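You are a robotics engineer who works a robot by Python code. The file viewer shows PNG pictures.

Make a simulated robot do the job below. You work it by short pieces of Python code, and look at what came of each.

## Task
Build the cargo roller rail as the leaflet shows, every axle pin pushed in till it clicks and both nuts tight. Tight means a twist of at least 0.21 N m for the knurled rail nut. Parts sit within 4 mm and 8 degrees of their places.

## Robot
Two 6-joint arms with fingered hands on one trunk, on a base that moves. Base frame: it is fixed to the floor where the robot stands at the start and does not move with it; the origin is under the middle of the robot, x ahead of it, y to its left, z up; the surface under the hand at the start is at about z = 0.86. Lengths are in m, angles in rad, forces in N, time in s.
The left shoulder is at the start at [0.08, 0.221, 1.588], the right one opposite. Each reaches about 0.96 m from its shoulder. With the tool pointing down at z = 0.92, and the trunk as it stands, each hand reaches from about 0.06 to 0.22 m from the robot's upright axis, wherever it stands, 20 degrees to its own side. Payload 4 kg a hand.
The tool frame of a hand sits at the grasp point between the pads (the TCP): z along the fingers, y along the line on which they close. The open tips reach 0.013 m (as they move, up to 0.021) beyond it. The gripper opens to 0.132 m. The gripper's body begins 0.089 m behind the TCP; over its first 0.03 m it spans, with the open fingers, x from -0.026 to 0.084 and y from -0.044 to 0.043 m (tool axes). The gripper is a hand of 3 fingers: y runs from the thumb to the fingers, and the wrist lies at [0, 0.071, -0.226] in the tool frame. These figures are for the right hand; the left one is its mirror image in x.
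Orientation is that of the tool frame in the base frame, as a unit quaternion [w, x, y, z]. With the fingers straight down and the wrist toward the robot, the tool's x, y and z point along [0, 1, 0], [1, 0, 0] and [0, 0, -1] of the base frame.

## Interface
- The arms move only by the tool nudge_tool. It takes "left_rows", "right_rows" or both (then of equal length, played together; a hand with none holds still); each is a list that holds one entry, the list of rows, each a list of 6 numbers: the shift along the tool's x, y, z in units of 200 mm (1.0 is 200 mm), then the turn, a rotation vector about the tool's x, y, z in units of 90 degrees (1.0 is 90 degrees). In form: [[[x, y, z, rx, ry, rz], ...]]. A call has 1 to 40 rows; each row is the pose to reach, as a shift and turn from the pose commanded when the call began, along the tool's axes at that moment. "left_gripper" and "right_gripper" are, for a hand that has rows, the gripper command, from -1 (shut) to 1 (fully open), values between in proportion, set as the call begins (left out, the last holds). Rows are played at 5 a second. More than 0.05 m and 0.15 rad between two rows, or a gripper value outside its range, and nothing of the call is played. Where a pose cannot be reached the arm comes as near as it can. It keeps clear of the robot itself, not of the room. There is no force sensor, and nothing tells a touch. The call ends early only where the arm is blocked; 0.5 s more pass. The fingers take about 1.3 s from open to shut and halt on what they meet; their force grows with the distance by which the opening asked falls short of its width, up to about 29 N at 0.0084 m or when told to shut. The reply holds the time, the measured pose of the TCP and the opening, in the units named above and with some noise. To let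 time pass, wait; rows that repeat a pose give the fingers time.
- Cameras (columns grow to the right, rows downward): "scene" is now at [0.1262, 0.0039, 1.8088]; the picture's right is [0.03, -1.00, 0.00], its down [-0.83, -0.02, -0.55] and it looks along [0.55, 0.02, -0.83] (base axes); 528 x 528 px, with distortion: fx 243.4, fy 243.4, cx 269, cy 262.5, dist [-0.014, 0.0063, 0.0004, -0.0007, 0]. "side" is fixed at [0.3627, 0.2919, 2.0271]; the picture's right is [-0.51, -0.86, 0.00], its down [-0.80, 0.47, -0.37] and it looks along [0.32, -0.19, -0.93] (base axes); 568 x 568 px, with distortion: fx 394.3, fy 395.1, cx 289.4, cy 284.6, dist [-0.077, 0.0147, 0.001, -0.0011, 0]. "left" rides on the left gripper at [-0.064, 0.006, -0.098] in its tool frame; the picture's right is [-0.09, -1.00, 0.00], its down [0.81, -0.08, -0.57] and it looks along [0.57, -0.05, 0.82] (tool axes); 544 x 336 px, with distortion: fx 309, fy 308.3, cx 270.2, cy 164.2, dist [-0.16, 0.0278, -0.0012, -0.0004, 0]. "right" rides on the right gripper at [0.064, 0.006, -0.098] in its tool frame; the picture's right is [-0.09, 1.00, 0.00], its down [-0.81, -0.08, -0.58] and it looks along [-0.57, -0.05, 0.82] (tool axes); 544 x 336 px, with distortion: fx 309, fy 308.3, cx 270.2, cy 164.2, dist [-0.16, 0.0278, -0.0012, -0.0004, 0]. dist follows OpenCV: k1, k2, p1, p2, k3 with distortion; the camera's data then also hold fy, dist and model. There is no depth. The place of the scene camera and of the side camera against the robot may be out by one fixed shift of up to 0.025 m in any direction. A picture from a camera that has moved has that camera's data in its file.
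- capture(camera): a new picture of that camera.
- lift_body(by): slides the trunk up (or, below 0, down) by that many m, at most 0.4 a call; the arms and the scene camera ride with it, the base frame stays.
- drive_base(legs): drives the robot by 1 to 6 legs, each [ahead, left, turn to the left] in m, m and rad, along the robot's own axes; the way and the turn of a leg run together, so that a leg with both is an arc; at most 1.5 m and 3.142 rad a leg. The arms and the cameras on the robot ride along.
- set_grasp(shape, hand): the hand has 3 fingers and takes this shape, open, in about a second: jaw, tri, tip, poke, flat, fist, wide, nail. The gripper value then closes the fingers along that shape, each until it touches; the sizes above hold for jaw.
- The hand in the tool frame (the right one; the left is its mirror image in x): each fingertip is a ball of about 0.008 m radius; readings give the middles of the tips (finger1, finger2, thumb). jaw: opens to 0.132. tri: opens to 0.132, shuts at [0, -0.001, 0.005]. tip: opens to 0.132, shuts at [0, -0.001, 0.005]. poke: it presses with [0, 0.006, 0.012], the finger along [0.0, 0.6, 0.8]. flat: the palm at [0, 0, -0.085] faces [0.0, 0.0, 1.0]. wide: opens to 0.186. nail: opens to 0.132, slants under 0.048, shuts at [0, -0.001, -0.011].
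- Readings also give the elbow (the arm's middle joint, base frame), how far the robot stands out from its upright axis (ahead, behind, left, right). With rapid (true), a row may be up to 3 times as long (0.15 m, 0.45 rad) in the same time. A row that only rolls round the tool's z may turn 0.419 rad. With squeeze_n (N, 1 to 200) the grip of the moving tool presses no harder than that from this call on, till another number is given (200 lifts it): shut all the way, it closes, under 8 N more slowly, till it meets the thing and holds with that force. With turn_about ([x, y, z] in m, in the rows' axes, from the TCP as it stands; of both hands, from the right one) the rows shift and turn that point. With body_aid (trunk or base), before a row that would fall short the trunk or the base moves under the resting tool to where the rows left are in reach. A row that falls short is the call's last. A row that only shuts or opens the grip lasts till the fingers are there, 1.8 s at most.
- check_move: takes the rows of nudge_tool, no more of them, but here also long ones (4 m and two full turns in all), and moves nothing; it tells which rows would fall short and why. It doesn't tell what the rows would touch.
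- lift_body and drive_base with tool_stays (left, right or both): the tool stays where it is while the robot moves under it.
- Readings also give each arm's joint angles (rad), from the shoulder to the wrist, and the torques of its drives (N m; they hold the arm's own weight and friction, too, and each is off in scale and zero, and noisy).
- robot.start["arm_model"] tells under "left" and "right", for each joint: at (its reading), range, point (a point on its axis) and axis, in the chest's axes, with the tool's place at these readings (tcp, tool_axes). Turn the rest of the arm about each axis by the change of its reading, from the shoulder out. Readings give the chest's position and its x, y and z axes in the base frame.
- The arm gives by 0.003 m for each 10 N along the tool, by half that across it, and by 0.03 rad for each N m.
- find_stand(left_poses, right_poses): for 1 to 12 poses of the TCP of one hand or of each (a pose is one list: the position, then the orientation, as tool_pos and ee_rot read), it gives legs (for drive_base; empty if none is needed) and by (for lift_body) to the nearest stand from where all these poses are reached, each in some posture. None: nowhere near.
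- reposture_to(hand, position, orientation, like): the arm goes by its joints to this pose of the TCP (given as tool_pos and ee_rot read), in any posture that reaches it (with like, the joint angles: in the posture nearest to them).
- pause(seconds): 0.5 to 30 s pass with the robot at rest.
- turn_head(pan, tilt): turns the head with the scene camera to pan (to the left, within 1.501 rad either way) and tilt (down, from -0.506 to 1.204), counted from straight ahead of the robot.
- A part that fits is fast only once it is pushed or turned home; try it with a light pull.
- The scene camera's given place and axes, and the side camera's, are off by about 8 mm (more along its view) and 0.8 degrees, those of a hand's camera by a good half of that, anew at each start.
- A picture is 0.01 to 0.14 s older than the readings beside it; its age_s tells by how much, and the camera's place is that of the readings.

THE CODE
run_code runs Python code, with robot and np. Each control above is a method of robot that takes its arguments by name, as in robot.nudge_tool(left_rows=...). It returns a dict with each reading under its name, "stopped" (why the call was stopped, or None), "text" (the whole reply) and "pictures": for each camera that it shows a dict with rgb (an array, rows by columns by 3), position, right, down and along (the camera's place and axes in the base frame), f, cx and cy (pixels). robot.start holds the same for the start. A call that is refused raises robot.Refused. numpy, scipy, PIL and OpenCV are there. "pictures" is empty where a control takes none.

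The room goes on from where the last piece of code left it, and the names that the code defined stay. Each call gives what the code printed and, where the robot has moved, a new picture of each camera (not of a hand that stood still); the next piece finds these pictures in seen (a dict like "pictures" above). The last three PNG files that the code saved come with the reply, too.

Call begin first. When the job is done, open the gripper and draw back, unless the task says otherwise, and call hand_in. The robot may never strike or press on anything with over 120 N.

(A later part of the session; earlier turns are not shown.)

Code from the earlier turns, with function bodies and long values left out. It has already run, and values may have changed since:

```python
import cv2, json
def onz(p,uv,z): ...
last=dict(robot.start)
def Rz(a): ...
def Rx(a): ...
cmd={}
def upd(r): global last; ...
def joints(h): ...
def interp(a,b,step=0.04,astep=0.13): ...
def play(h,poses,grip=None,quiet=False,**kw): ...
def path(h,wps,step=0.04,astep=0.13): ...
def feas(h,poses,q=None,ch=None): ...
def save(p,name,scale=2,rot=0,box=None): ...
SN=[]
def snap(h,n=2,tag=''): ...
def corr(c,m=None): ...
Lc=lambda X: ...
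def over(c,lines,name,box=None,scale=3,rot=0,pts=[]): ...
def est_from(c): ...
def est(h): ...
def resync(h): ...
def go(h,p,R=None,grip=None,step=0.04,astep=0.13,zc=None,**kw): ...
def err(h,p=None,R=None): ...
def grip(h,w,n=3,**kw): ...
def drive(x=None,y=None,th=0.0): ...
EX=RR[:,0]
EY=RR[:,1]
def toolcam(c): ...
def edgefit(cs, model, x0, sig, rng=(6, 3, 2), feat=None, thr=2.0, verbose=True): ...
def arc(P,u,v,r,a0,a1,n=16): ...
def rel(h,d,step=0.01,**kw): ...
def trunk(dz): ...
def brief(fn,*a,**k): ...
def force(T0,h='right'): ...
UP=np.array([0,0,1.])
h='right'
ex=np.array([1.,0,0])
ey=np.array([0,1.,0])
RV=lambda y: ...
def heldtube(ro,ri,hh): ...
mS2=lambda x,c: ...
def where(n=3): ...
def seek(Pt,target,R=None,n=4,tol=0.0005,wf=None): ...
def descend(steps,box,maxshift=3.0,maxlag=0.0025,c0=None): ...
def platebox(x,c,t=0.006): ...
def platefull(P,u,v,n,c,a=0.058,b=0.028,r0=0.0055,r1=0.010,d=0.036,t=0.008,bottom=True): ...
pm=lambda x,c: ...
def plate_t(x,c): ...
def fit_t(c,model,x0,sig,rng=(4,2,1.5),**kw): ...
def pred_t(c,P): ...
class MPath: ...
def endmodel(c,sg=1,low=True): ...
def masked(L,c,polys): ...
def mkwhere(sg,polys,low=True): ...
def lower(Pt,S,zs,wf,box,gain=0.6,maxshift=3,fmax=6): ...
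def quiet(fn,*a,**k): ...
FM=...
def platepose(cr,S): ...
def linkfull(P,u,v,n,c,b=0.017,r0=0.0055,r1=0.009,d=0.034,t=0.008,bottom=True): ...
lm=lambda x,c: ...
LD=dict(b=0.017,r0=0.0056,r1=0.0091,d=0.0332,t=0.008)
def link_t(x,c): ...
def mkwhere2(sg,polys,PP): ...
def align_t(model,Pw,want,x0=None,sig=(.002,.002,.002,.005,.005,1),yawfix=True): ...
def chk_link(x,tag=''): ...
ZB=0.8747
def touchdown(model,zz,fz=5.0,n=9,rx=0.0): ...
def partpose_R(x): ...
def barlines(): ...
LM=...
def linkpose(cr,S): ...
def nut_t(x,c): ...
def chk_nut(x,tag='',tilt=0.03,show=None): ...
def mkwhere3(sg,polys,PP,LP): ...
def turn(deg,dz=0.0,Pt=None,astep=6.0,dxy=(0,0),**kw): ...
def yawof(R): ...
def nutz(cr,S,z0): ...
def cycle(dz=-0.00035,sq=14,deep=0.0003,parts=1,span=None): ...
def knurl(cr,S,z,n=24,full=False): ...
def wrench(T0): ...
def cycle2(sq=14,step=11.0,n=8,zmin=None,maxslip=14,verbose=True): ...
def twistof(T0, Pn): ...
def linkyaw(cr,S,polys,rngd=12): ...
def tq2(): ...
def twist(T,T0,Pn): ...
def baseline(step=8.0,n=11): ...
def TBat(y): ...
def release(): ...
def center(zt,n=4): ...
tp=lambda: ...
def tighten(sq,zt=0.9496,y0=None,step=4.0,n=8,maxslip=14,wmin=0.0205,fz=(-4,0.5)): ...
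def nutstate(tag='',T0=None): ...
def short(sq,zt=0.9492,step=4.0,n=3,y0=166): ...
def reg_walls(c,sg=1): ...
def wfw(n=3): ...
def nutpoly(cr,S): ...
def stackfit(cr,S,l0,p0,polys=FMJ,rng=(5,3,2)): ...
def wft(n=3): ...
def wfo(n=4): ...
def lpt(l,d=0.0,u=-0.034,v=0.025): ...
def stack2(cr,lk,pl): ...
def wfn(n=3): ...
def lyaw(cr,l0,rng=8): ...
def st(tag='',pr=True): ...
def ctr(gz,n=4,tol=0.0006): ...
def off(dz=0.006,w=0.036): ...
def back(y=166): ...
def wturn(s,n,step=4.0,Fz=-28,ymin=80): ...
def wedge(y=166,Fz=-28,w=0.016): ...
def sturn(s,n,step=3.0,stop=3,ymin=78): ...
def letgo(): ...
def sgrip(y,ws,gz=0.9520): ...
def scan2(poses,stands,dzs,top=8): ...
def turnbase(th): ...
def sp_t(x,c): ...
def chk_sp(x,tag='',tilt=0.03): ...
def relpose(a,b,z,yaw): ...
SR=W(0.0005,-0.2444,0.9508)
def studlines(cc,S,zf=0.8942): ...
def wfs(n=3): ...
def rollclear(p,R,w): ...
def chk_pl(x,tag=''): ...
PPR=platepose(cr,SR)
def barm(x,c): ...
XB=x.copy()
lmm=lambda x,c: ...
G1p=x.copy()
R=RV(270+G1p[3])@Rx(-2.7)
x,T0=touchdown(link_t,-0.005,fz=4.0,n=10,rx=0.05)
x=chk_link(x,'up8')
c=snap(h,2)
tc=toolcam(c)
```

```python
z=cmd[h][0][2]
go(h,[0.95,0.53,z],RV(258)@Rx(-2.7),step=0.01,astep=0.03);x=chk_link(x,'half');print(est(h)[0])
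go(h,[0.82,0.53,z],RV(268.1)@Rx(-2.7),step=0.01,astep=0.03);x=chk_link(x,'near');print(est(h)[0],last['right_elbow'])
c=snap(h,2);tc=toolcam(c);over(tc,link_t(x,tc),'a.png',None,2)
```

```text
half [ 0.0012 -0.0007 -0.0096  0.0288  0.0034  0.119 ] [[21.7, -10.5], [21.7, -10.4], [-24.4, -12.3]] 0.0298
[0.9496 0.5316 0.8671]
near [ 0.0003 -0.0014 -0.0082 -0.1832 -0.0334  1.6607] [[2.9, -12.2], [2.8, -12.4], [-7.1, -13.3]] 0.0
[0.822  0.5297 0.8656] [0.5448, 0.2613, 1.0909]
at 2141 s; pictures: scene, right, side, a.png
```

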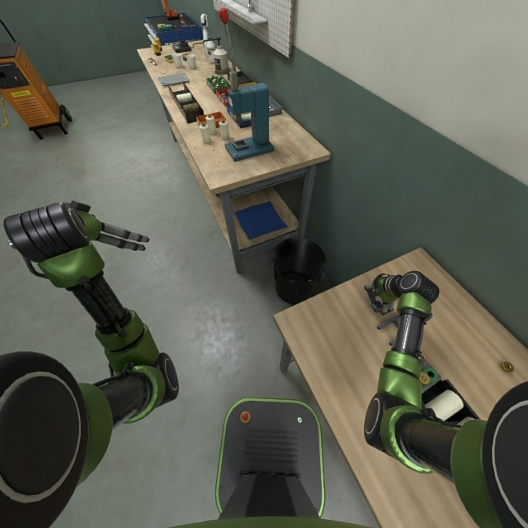

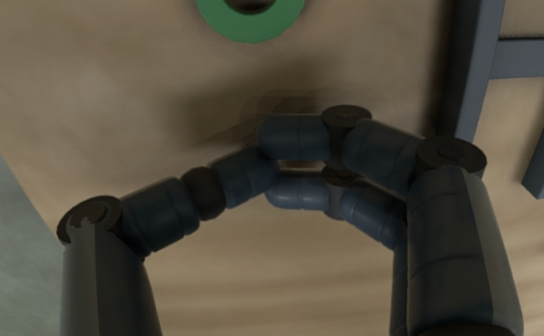

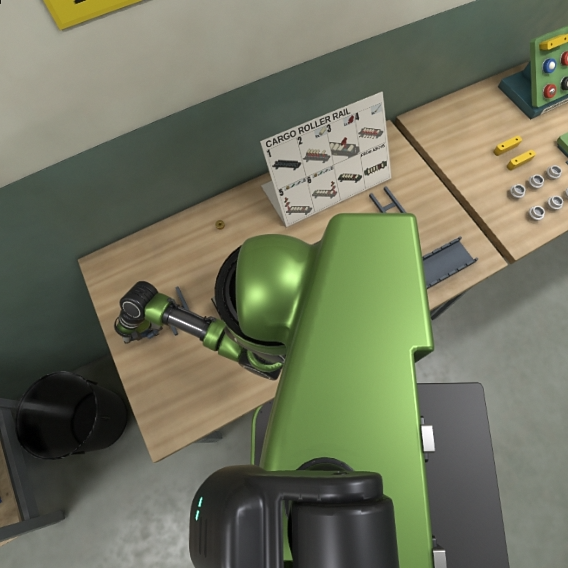

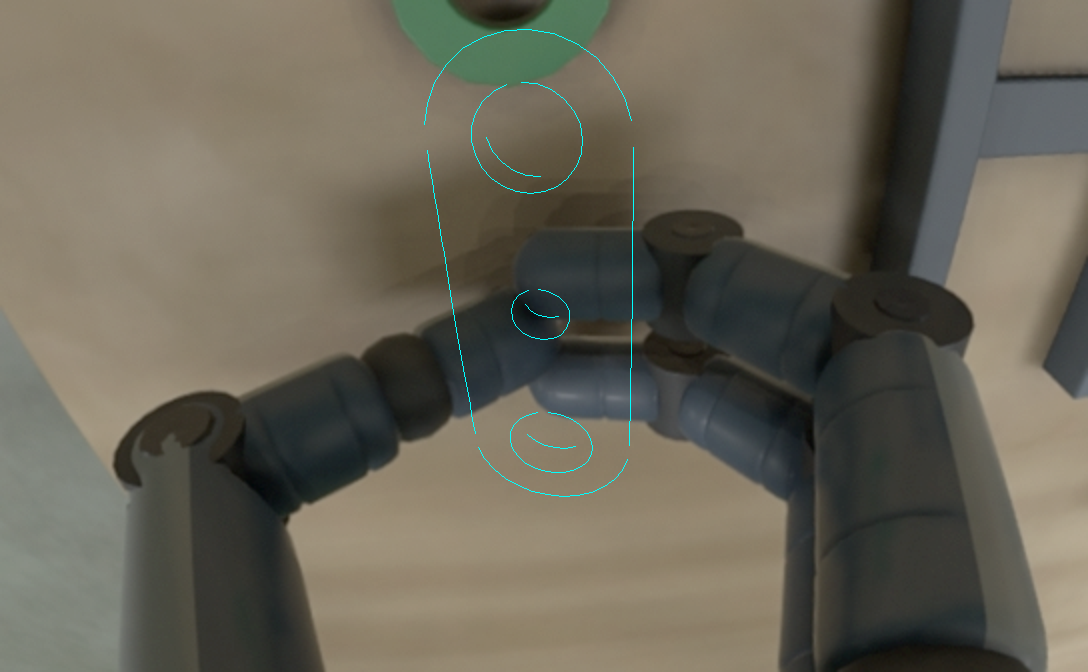

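```python
rel(h,[0,0,0.05],step=0.02);grip(h,0.045,4,squeeze_n=200)
go(h,[0.912,0.53,0.925],step=0.03);upd(robot.pause(seconds=0.6));c=snap(h,3);cc=corr(c)
m=cv2.cvtColor(cc['rgb'],cv2.COLOR_RGB2HSV);mk=((m[...,0]>55)&(m[...,0]<85)&(m[...,1]>70)&(m[...,2]>50)).astype(np.uint8)
cn=max(cv2.findContours(mk,cv2.RETR_EXTERNAL,cv2.CHAIN_APPROX_NONE)[0],key=cv2.contourArea)[:,0];Pw_=np.array([onz(cc,uv,0.869) for uv in cn[::3]])
(cx_,cy_),(a_,b_),an=cv2.minAreaRect((Pw_[:,:2]*1000).astype(np.float32));an=(an if a_>b_ else an+90);an=(an+90)%180-90;print(cx_,cy_,a_,b_,an)
x=edgefit([cc],lmm,[cx_/1000,cy_/1000,0.8695,an],[.003,.003,.0007,4],rng=(6,4,2));print(np.round(x,4));G1p=x.copy()
over(cc,lmm(x,cc),'b.png',None,2)
```

```text
912.406005859375 527.9656982421875 33.630489349365234 96.7800521850586 -4.2230072021484375
fit n 147 med px 0.15 inl 0.95
[ 0.9143  0.5279  0.8691 -4.168 ]
at 2146 s; pictures: scene, right, side, b.png
```

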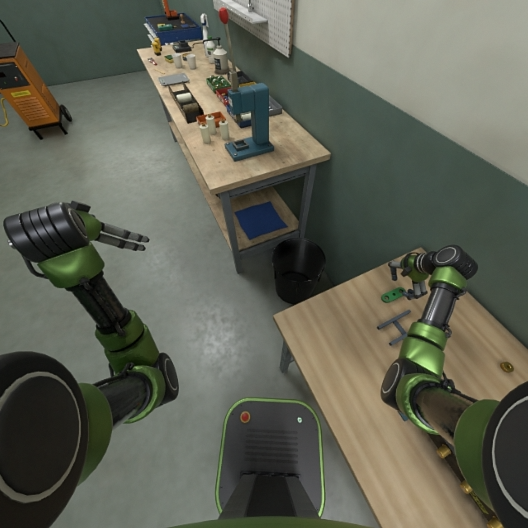

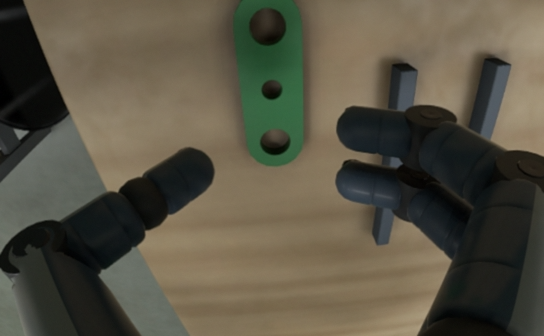

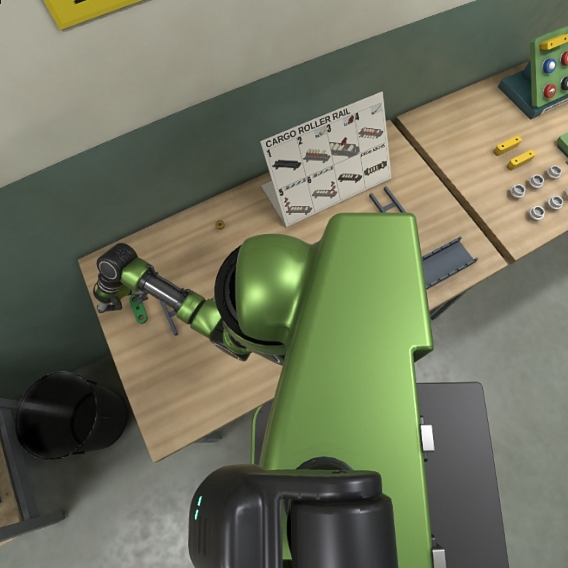

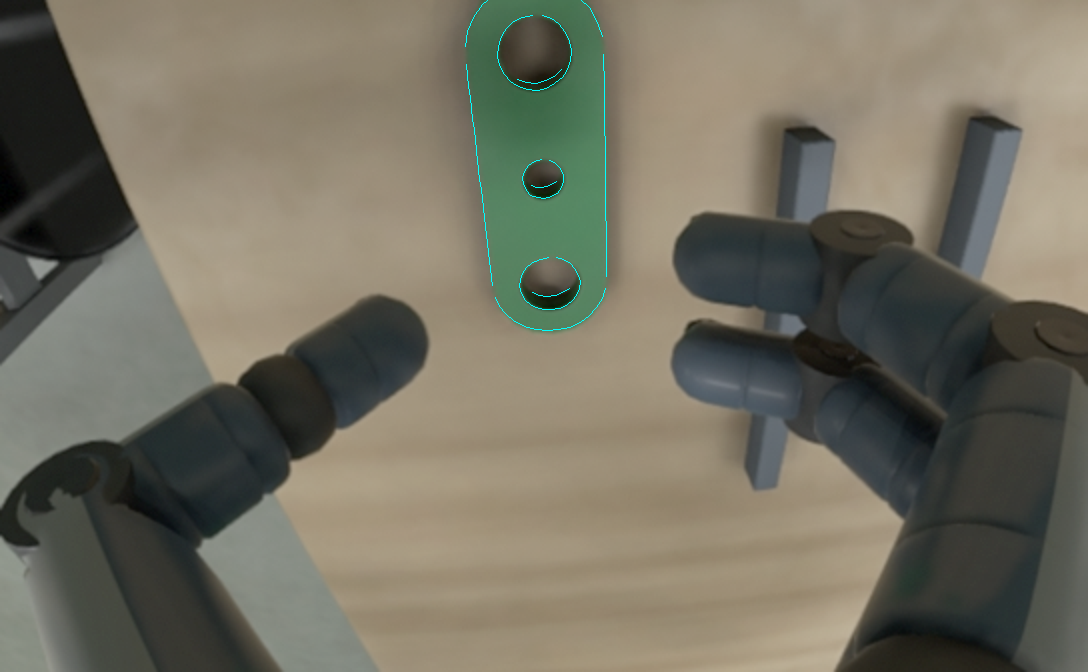

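```python
R=RV(270+G1p[3])@Rx(-2.2);rx=np.radians(2.2)
go(h,np.r_[G1p[:2],0.90],R)
x=align_t(link_t,G1p[:3],[0,-0.001,0.012],x0=np.r_[0,-0.001,0.031,rx,0,0])
x=align_t(link_t,G1p[:3],[0,-0.0005,-0.005],x0=np.r_[0,-0.001,0.012,rx,0,0])
x,T0=touchdown(link_t,-0.005,fz=6.5,n=12,rx=rx)
grip(h,0.0,6,squeeze_n=5);x=chk_link(x,'5N');F=force(T0);print(np.round(F,1))
c=snap(h,2);pe,Re=est_from(c);L0_=pe+Re@x[:3];print('link top at',L0_)
BARF=np.array([XB[0],XB[1],0])+0.11*(Rz(XB[3])@ex)+[0,0,ZB+0.008];print(BARF)
```

```text
fit n 156 med px 0.24 inl 0.90
[ 0.0001 -0.0011  0.0297  0.0385  0.0032  0.0861]
fit n 155 med px 0.22 inl 0.88
[-0.0003 -0.0008  0.0119  0.0399  0.0067  0.03  ]
[-0.0004  0.0004 -0.0053  0.0389  0.007   0.0368] [0. 0. 0.] [-0.0113 -0.0114 -0.0123] z 0.8643
[-0.0003  0.0003 -0.0059  0.039   0.007   0.053 ] [ 0.6  0.7 -1.1] [-0.0113 -0.0114 -0.0123] z 0.8638
[-0.0005  0.0001 -0.0072  0.0391  0.0068  0.0357] [ 0.4  0.5 -1.3] [-0.0113 -0.0114 -0.0123] z 0.8622
[-0.0006 -0.0001 -0.0082  0.0377  0.0092  0.0302] [ 0.6  0.6 -0.9] [-0.0113 -0.0114 -0.0123] z 0.8616
[-0.0006  0.0003 -0.009   0.0397  0.0072  0.0209] [ 0.3  0.6 -1.1] [-0.0113 -0.0114 -0.0123] z 0.8598
[-0.0002  0.0011 -0.0096  0.0392  0.0064  0.0692] [ 0.7  0.6 -1.8] [-0.0113 -0.0114 -0.0123] z 0.8595
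[-0.0004  0.0013 -0.0102  0.0381  0.0062  0.0522] [ 0.7 -0.1 -3.9] [-0.0113 -0.0114 -0.0123] z 0.8601
[-0.0004  0.0011 -0.01    0.0386  0.0063  0.051 ] [ 0.8 -0.3 -5.1] [-0.0113 -0.0114 -0.0123] z 0.8603
[-0.0003  0.0014 -0.0105  0.0356  0.0058  0.077 ] [ 1.3  0.1 -6.8] [-0.0113 -0.0114 -0.0123] z 0.8586
5N [-0.0008 -0.0009 -0.0114  0.0374  0.0063 -0.4032] [[22.7, -11.2], [22.8, -11.5], [-25.0, -11.9]] 0.0321
[-0.1 -1.7 -5.2]
link top at [0.9148 0.5311 0.8704]
[0.8883 0.4543 0.8827]
at 2157 s; pictures: scene, right, side
```

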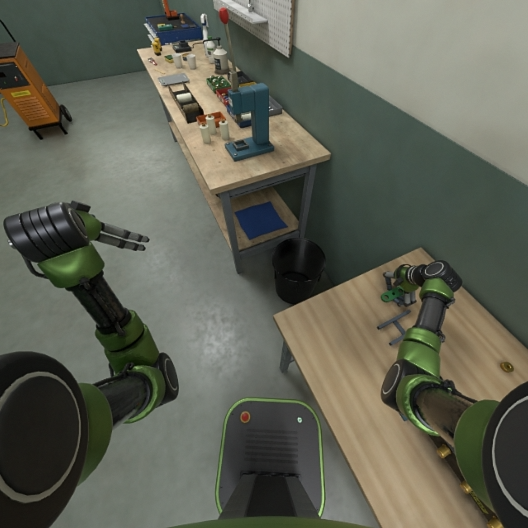

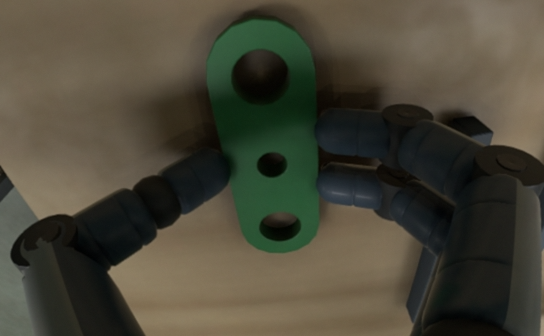

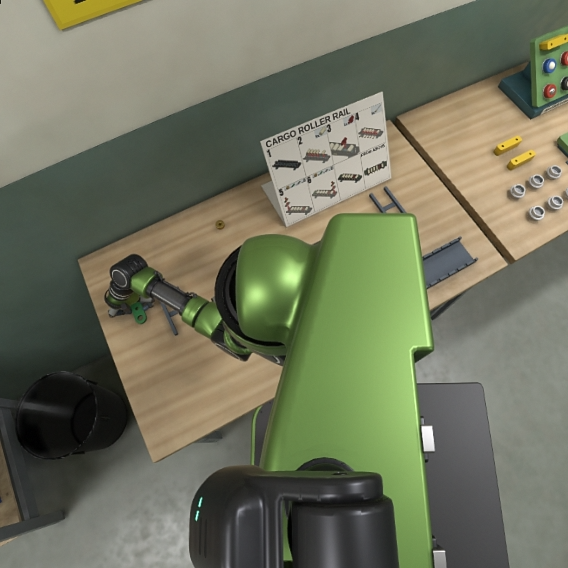

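```python
Rb=RV(270+XB[3])@Rx(-2.2);pt=BARF+[0,0,0.002]-Rb@x[:3];p0=cmd[h][0]
ps=path(h,[(np.r_[p0[:2],0.880],None)],step=0.008)
a=ps[-1];ps+=interp(a,(np.r_[pt[:2],0.880],Rb),0.013,0.05);ps+=interp(ps[-1],(pt,Rb),0.004,0.05)
print(len(ps),feas(h,ps)[:2]);play(h,ps,quiet=True)
x=chk_link(x,'over');c=SN[-1];cc=corr(c)
xb=edgefit([cc],lambda x,c:masked(barm(x,c),c,[MPath([(190,0),(335,0),(335,80),(544,80),(544,336),(320,336),(320,265),(220,265),(200,336),(0,336),(0,130),(190,130)])]),XB,[.002,.002,.0003,0.3,.0001,.001,.0001],rng=(5,3,2))
pe,Re=est_from(c);print('link',np.round(pe+Re@x[:3],4),'bar',np.round(np.array([xb[0],xb[1],0])+0.11*(Rz(xb[3])@ex),4))
over(cc,barm(xb,cc),'a.png',None,2)
```

```text
12 (np.float64(8.829357153823813e-05), np.float64(0.5800015811904453))
over [-0.0009 -0.0008 -0.0107  0.0186  0.0088 -0.4763] [[22.7, -11.2], [22.8, -11.5], [-25.1, -11.8]] 0.0312
fit n 33 med px 0.20 inl 0.97
link [0.8894 0.455  0.8835] bar [0.8883 0.4549 0.    ]
at 2159 s; pictures: scene, right, side, a.png
```

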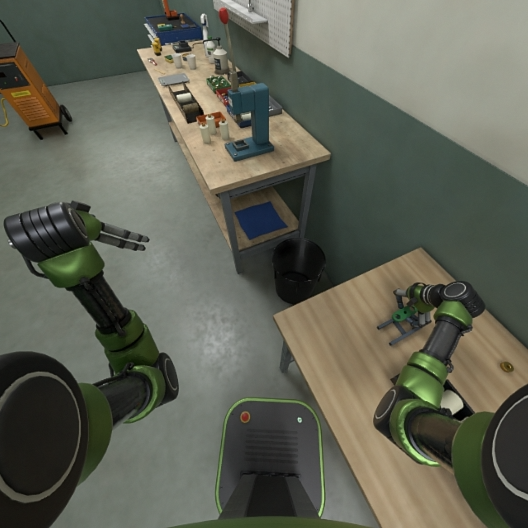

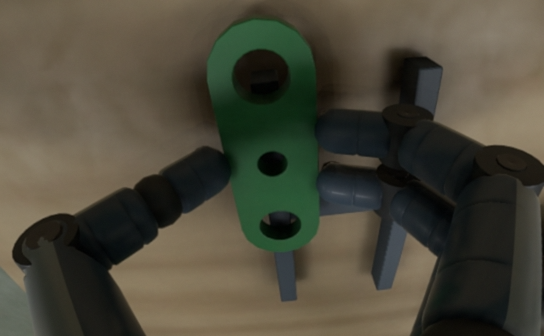

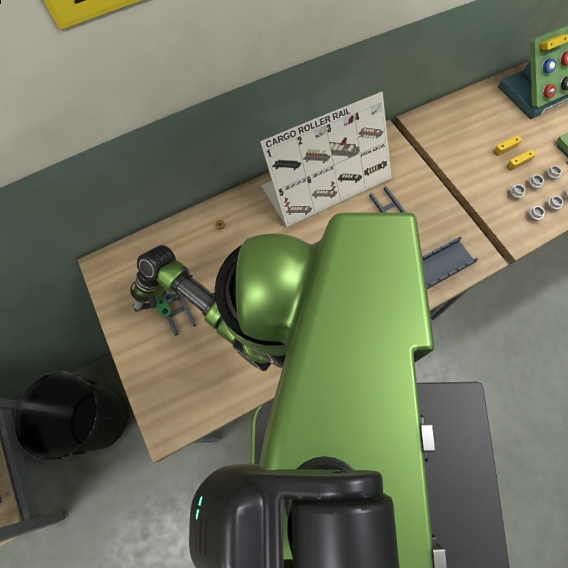

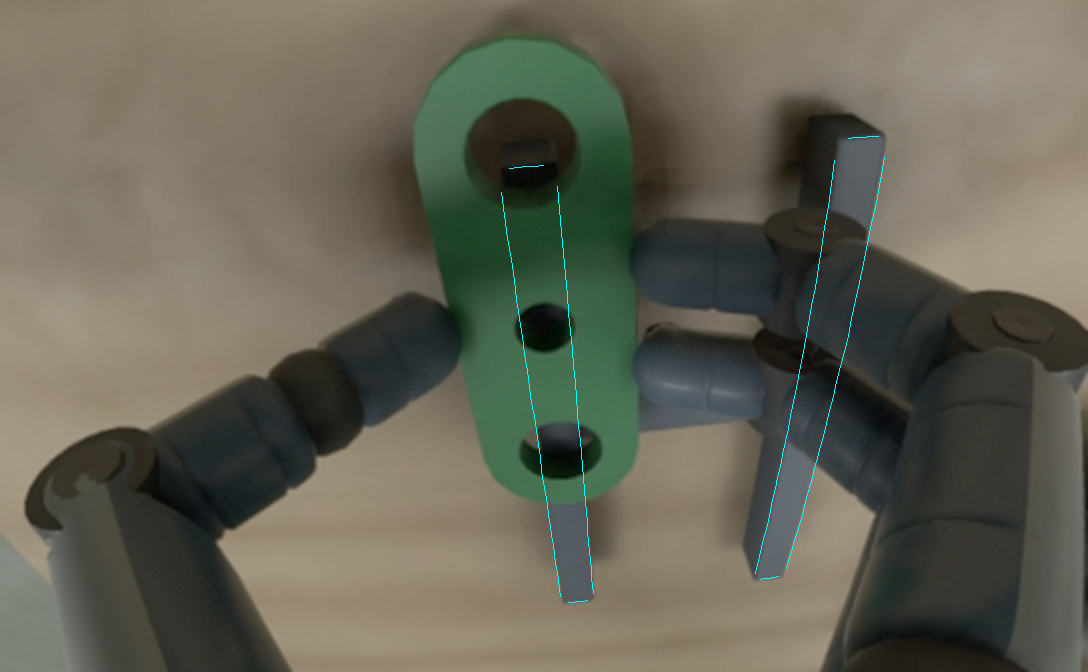

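```python
rel(h,[0,0,-0.0015]);x=chk_link(x,'down');grip(h,0.045,4);x=chk_link(x,'open')
rel(h,[0,0,0.06],step=0.015)
r=upd(robot.set_grasp(shape='jaw',hand='right'));grip(h,0.046,5,squeeze_n=200)
go(h,BARF+[0,0,0.035],RV(270+XB[3]))
x=align_t(link_t,BARF,[0,0,0.016]);
upd(robot.pause(seconds=0.6));c=snap(h,3);x,tc=fit_t(c,link_t,np.r_[0,0,0.016,0,0,0],[.002,.002,.002,.02,.02,1]);print(np.round(x,4),est(h)[0],tp());over(tc,link_t(x,tc),'a.png',None,2)
```

```text
down [-0.0008 -0.0006 -0.0113  0.0299  0.0078 -0.4942] [[22.7, -11.2], [22.8, -11.5], [-24.8, -12.5]] 0.0313
open [-0.0001 -0.0006 -0.0136  0.0331  0.0038 -0.444 ] [[30.4, -11.1], [29.7, -11.4], [-32.0, -11.3]] 0.0447
fit n 155 med px 0.23 inl 0.90
[-0.0004  0.0001  0.0335 -0.0006  0.0022 -0.3621]
fit n 156 med px 0.23 inl 0.88
[-0.0003 -0.0004  0.015  -0.0108  0.002  -0.3678] [0.89   0.4544 0.8985] [[30.7, 5.8], [31.3, 5.1], [-31.6, 4.4]]
at 2169 s; pictures: scene, right, side, a.png
```

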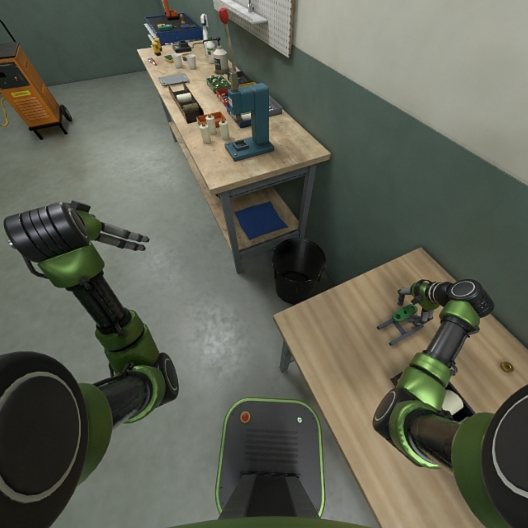

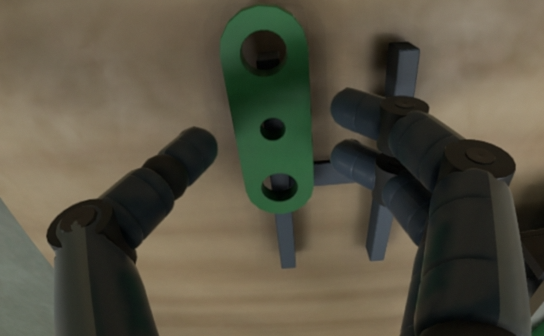

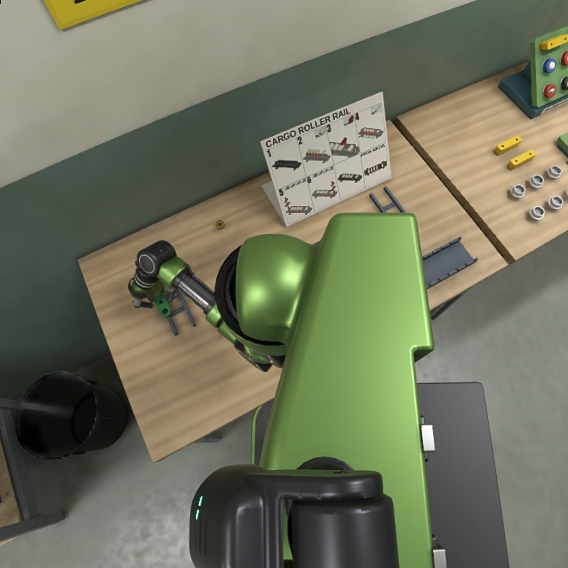

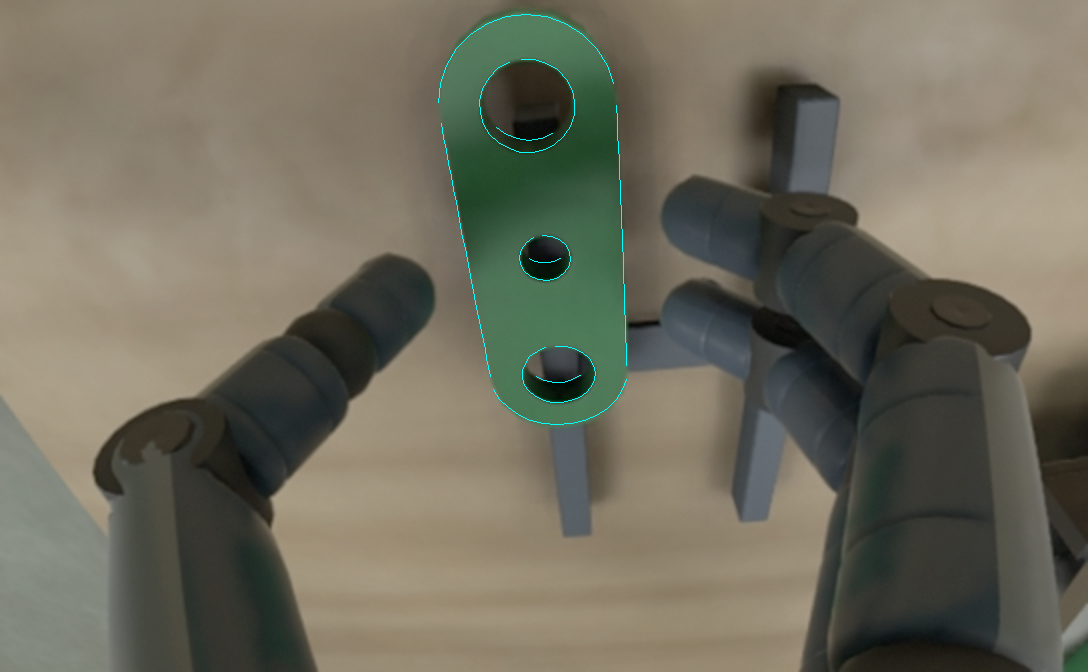

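```python
go(h,cmd[h][0]+cmd[h][1]@np.r_[x[0],x[1]+0.0005,x[2]-0.0002],cmd[h][1]@Rz(x[5]),step=0.005);upd(robot.pause(seconds=0.6))
x=chk_link(np.zeros(6),'down')
if abs(x[2])>0.001: rel(h,[0,0,-x[2]]);x=chk_link(np.zeros(6),'down')
grip(h,0.0,6,squeeze_n=6);x=chk_link(x,'6N')
grip(h,0.0,3,squeeze_n=15);x=chk_link(x,'15N')
rel(h,[0,0,0.006],step=0.003);x=chk_link(x,'up')
for k in range(2):
    rel(h,[0.01,0,0.0],step=0.01);rel(h,[-0.01,0,0.0],step=0.01);upd(robot.pause(seconds=3));x=chk_link(x,'test')
```

```text
down [ 0.0003 -0.0016  0.0008 -0.001   0.0011  0.1036] [[30.7, 5.8], [31.3, 5.1], [-31.6, 4.4]] 0.0461
6N [ 0.0002 -0.0001  0.0005  0.0001  0.0028 -0.0816] [[22.6, 5.4], [22.4, 4.9], [-24.1, 4.1]] 0.0311
15N [ 0.0002  0.0003  0.      0.03   -0.0007 -0.1086] [[22.6, 5.4], [22.4, 4.9], [-22.4, 2.8]] 0.0311
up [ 0.0002  0.0003 -0.      0.0335 -0.0023 -0.2047] [[22.6, 5.4], [22.4, 4.9], [-22.4, 2.8]] 0.0311
test [ 0.0002 -0.0003  0.0002  0.015  -0.0017 -0.2102] [[23.2, 4.8], [21.9, 4.7], [-23.6, 3.8]] 0.0305
test [ 0.0002 -0.0003  0.0003  0.0191 -0.003  -0.223 ] [[23.2, 4.8], [21.9, 4.7], [-23.6, 3.8]] 0.0305
at 2184 s; pictures: scene, right, side
```

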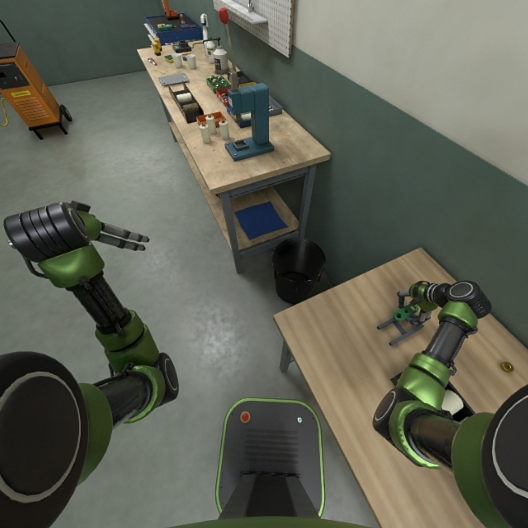

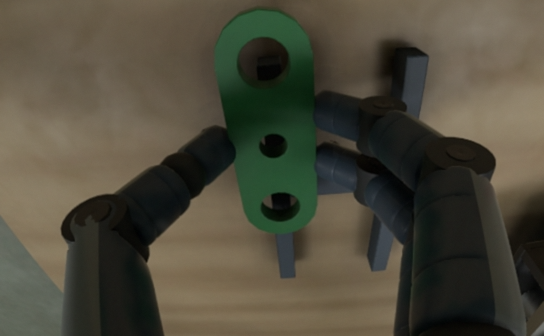

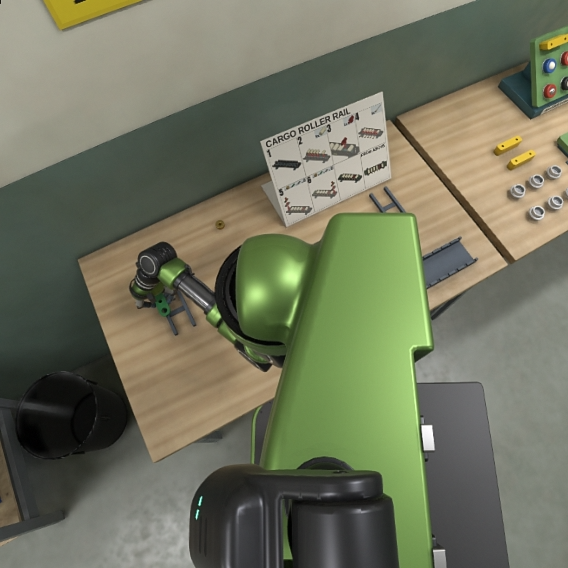

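```python
XL=x.copy()
rel(h,[0,0,0.06],step=0.015);trunk(-0.03);resync(h);x=chk_link(XL,'high');print(cmd[h][0])
drive(0.16,0.25);go(h,[0.74,0.33,1.04],RV(268),step=0.02,zc=1.0);x=chk_link(x,'back')
b=last['robot x, y, heading'];r=upd(robot.drive_base(legs=[[0.0,0.0,float(-b[2])]],tool_stays='right'));print(r['stopped'],r['robot x, y, heading']);upd(robot.pause(seconds=0.5));resync('right');resync('left')
x=chk_link(x,'turned');err(h)
```

```text
lift None [0.2744, 0.2763, 1.5568]
high [ 0.0001 -0.0003  0.0006  0.0204 -0.0075 -0.2014] [[23.2, 4.8], [21.9, 4.7], [-23.6, 3.8]] 0.0301
[0.8893 0.4524 1.041 ]
drive None [0.1606, 0.2497, 1.046] [0.1621, 0.2512, 1.5574]
back [ 0.0001 -0.0003  0.0006  0.0166 -0.0046 -0.2596] [[23.2, 4.8], [21.9, 4.7], [-23.6, 3.8]] 0.0302
None [0.1601, 0.2462, -0.002]
turned [ 0.0002 -0.0007  0.0005  0.0014  0.0005 -0.3284] [[23.2, 4.8], [21.9, 4.7], [-23.6, 3.8]] 0.0302
right at [0.741  0.3314 1.0383] err mm [0. 0. 0.] deg [0. 0. 0.] w 0.0302 q [-0.44  0.47  0.    1.28  0.62 -1.42  2.05]
at 2201 s; pictures: scene, right, left, side
```

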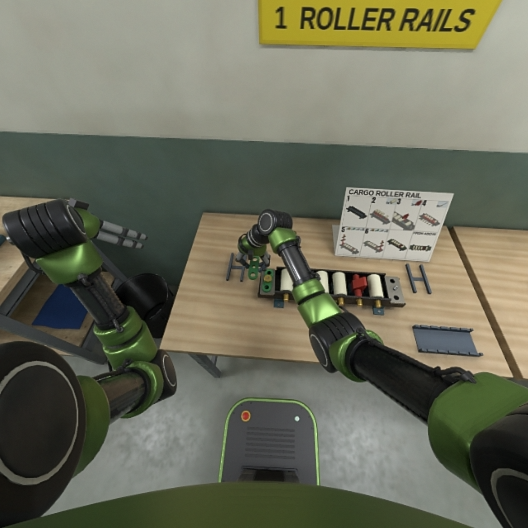

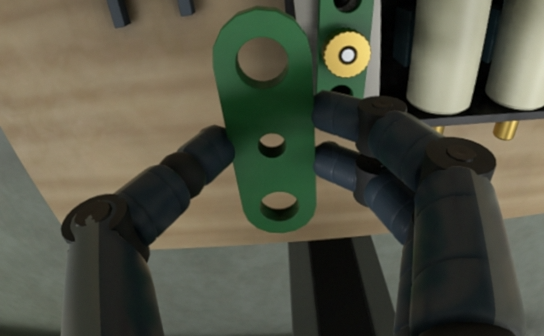

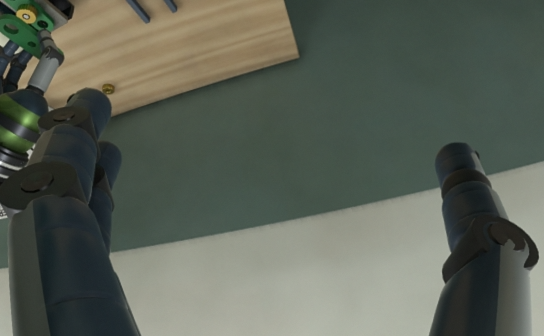

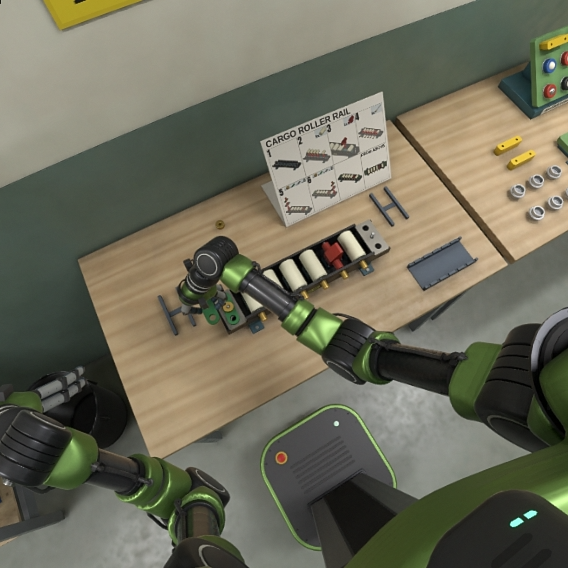

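```python
drive(0.15,-0.24);x=chk_link(x,'driven')
go(h,np.r_[SR[:2],1.03],RV(268.15),step=0.02,zc=1.0);go(h,np.r_[SR[:2],0.99],step=0.02)
XL=chk_link(x,'over')
wf=mkwhere2(-1,LM,PPR);upd(robot.pause(seconds=0.5));p,Rm,cr=wf()
over(cr,wf.mdl(cr)+[arc(SR,ex,ey,0.0039,0,345,24)],'a.png',None,2);print(np.round(joints(h),2))
```

```text
drive None [0.1545, -0.2371, 0.003] [0.1555, -0.2299, 1.5572]
driven [ 0.0002 -0.0007  0.0004 -0.0019  0.0032 -0.2475] [[23.2, 4.8], [21.9, 4.7], [-23.6, 3.8]] 0.0302
over [ 0.0003 -0.0008  0.0002 -0.0077  0.0087 -0.3255] [[23.2, 4.8], [21.9, 4.7], [-23.6, 3.8]] 0.0302
 reg mm [-0.   1.1  0.8] deg [ 0.   -0.01  0.12]
[-0.34  0.4   0.    1.25  0.65 -1.4   1.92]
at 2207 s; pictures: scene, right, left, side, a.png
```

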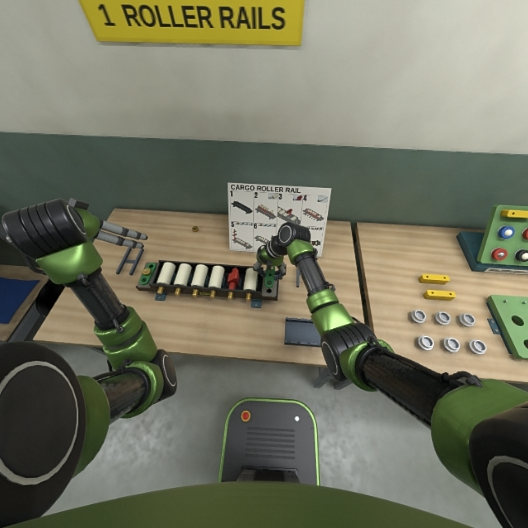

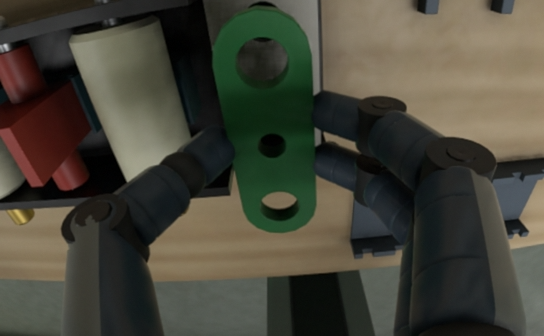

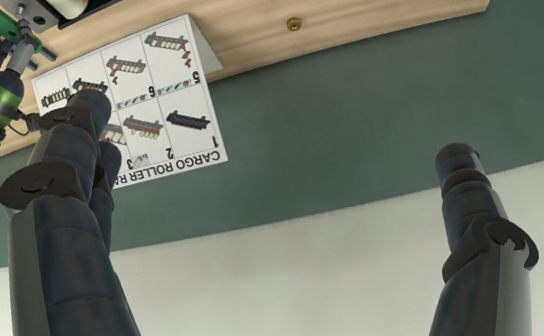

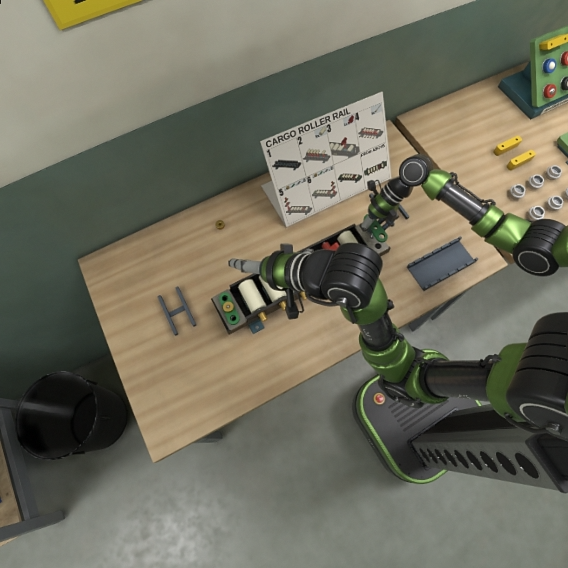

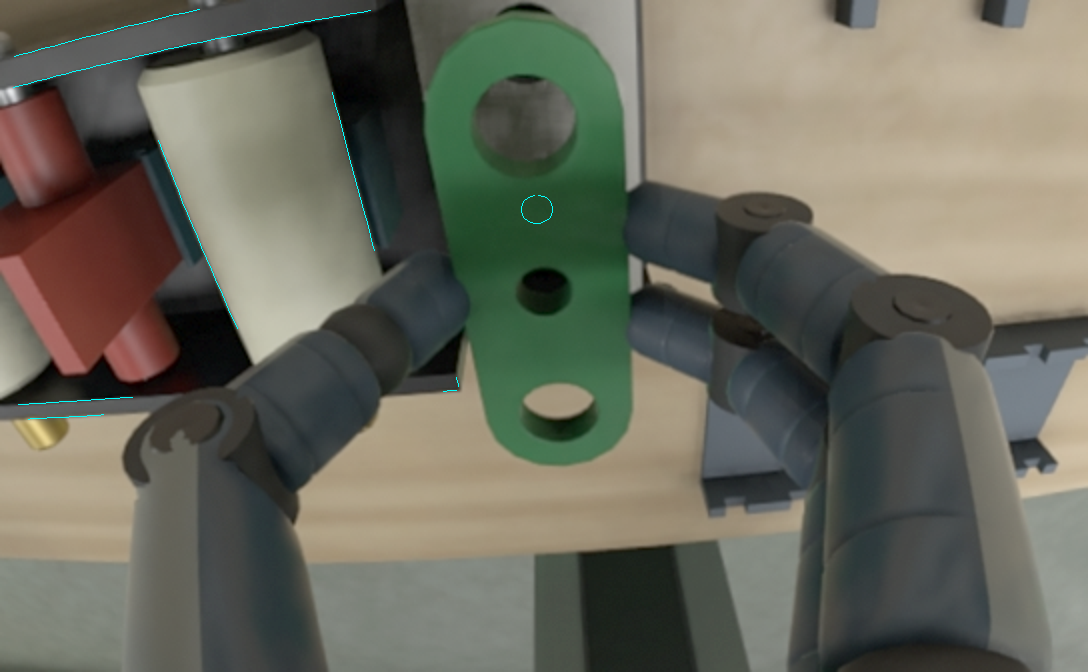

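```python
Rp_=partpose_R(XL*[1,1,1,1,0.5,1]);Pt=XL[:3]+Rp_@[0,0,0.008];Rt=RV(268.15)@Rp_.T
rel(h,[0,0,-0.015],step=0.01)
p,Rm,cr=brief(seek,Pt,SR+[0,0,0.010],Rt,wf=wf)
o=lower(Pt,SR,SR[2]+np.array([0.005,0.0025,0.0005,-0.0015,-0.0035,-0.006,-0.009]),wf,(238,180,316,228),gain=0.6,fmax=4)
over(o[-1],wf.mdl(o[-1])+[arc(SR,ex,ey,0.0039,0,345,24)],'a.png',None,2)
```

```text
seek err mm [ 0.3  0.1 -4.7] deg [ 0.66 -0.17 -0.19]
 seek err mm [-0.3  0.  -0.2] deg [-0.14  0.11 -0.22]

want z 0.9558 is 0.9567 off [0.5 0.2] shift [0.81 0.59] F [ 0.4  0.4 -0.4] w 0.0304
want z 0.9533 is 0.9535 off [0.5 0.5] shift [1.05 0.57] F [ 0.3  0.1 -0.1] w 0.0304
want z 0.9513 is 0.9515 off [ 0.9 -0.4] shift [1.02 0.54] F [ 0.5  0.1 -0.4] w 0.0304
want z 0.9493 is 0.9495 off [ 0.2 -0. ] shift [0.93 0.58] F [ 0.2  0.2 -0.2] w 0.0302
want z 0.9473 is 0.9473 off [-0.5  0.1] shift [0.98 0.36] F [ 0.3 -0.3 -0.1] w 0.0302
want z 0.9448 is 0.9452 off [-0.2  0. ] shift [0.88 0.1 ] F [ 0.5 -0.3 -0.5] w 0.0305
want z 0.9418 is 0.9422 off [-0.2  0.2] shift [0.9  0.37] F [ 0.8 -0.4 -1. ] w 0.0305
at 2213 s; pictures: scene, right, side, a.png
```

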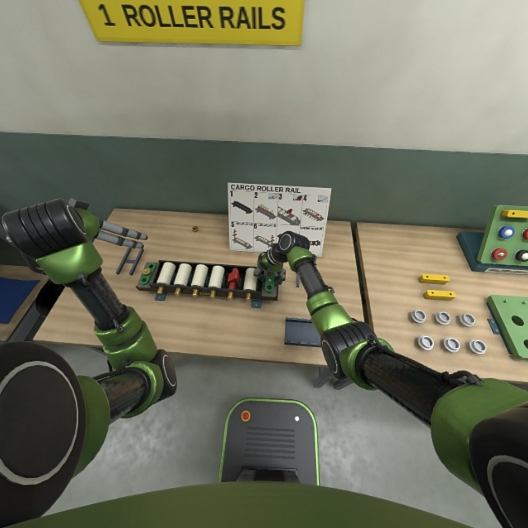

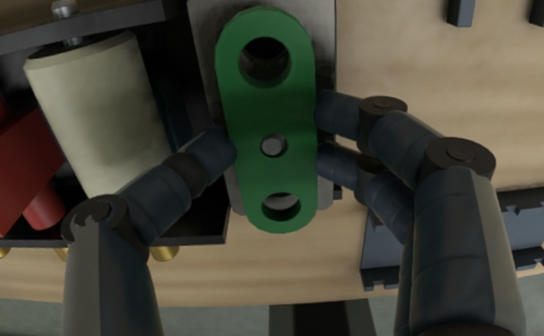

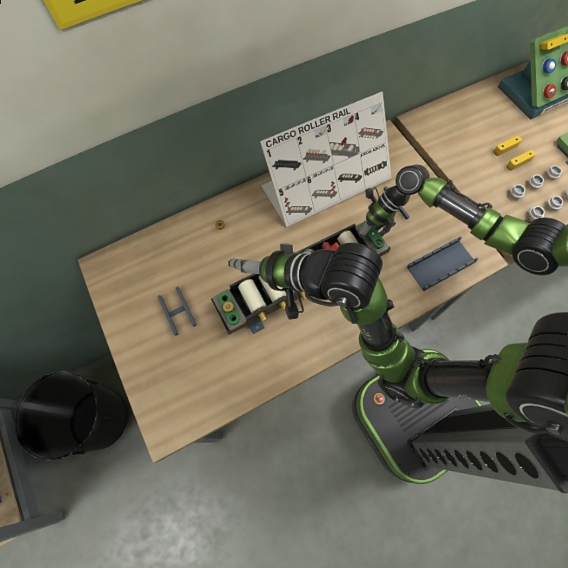

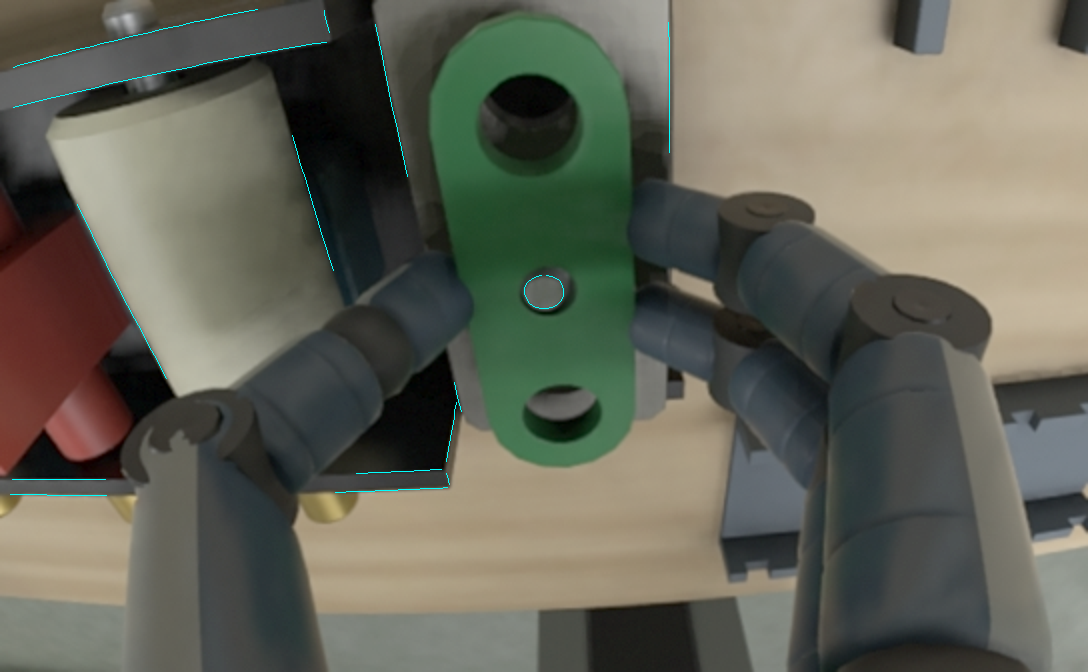

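```python
o=lower(Pt,SR,np.array([0.939,0.937,0.9355,0.9345]),wf,(238,180,316,228),gain=0.5,fmax=2.5,maxshift=6)
grip(h,0.0,1,squeeze_n=4);grip(h,0.040,4,squeeze_n=200);rel(h,[0,0,0.035],step=0.006)
upd(robot.pause(seconds=0.5));p,Rm,cr=mkwhere(-1,FM,False)()
LPR=linkpose(cr,SR);lk,pl=stack2(cr,0,0);print(lk,pl)
over(cr,linkfull(LPR[:3],Rz(LPR[3])@EX,Rz(LPR[3])@EY,UP,cr,**LD),'a.png',None,2)
```

```text
want z 0.9390 is 0.9389 off [0.  0.2] shift [0.19 0.27] F [-0.  -0.2  0.5] w 0.0305
want z 0.9370 is 0.9370 off [0.1 0.4] shift [0.12 0.18] F [ 0.  -0.1  0.2] w 0.0305
want z 0.9355 is 0.9350 off [0.2 0.2] shift [-0.24  0.13] F [0.4 0.4 0.3] w 0.0302
want z 0.9345 is 0.9343 off [0.1 0.1] shift [-0.54 -0.12] F [-1.6  0.1 -0.3] w 0.0302
 reg mm [1.1 1.6 0.6] deg [-0.03 -0.01 -0.07]
Traceback (most recent call last):
  File "code241", line 5, in <module>
    LPR=linkpose(cr,SR);lk,pl=stack2(cr,0,0);print(lk,pl)
  File "code142", line 6, in linkpose
    x=edgefit([cr],lambda x,c:masked(linkfull(x[:3],Rz(x[3])@EX,Rz(x[3])@EY,UP,c,**LD),c,[]),np.r_[S[:2],0.9364,0],[.001,.001,.001,4],rng=(5,3,2,1.5));print('link',np.round(Lc(x[:3]),4),'yaw %.2f'%x[3]);return x
  File "code28", line 20, in edgefit
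    o=least_squares(res,(x-x0)/sig,loss='cauchy',f_scale=0.5 if r<4 else 1.0);x=x0+o.x*sig
  File "code28", line 18, in res
    uv=proj(c,np.vstack(model(xx,c)));out.append(((uv-q)*n).sum(1)[ok])
                                                   ~~^~
ValueError: operands could not be broadcast together with shapes (157,2) (155,2)
at 2220 s; pictures: scene, right, side
```

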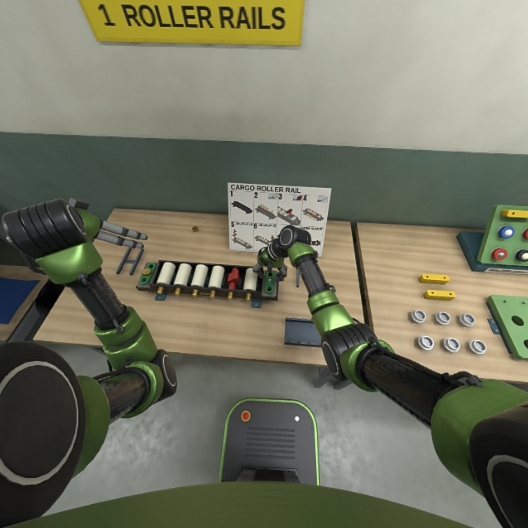

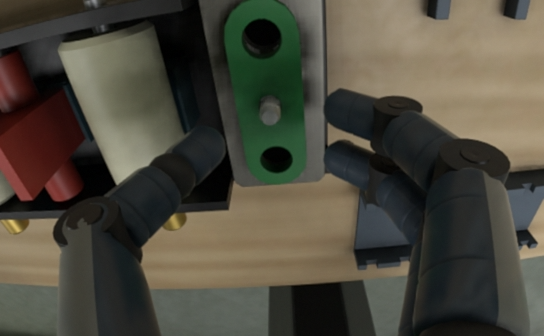

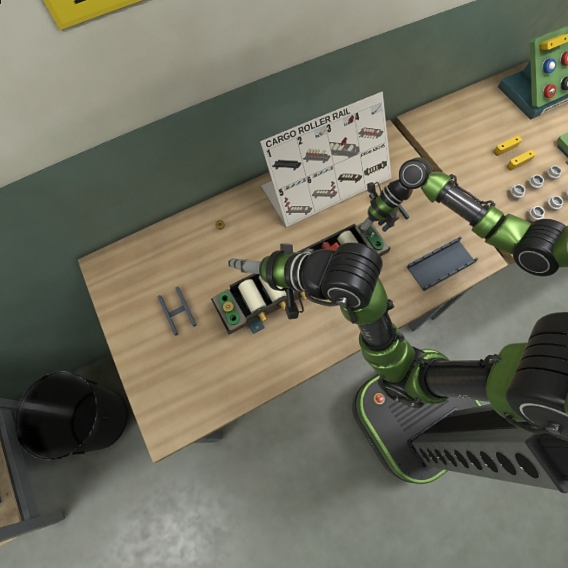

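```python
P0_=np.r_[SR[:2],0.9366];base=masked(linkfull(P0_,EX,EY,UP,cr,**LD),cr,[])
x=edgefit([cr],lambda x,c:[P0_+(L-P0_)@Rz(x[3]).T+x[:3] for L in base],[0,0,0,0],[.001,.001,.001,4],rng=(5,3,2,1.5));print(np.round(x,4));LPR=np.r_[P0_+x[:3],x[3]];print(np.round(Lc(LPR[:3]),4))
lk,pl=stack2(cr,x[3],0);print(lk,pl)
over(cr,linkfull(LPR[:3],Rz(LPR[3])@EX,Rz(LPR[3])@EY,UP,cr,**LD),'a.png',None,2)
```

```text
fit n 139 med px 0.23 inl 0.88
[-0.0002 -0.0001  0.0007  0.4549]
[ 0.0003 -0.2445  0.9373]
0.47151619200439315 -0.17286937374205566
at 2220 s; pictures: a.png
```

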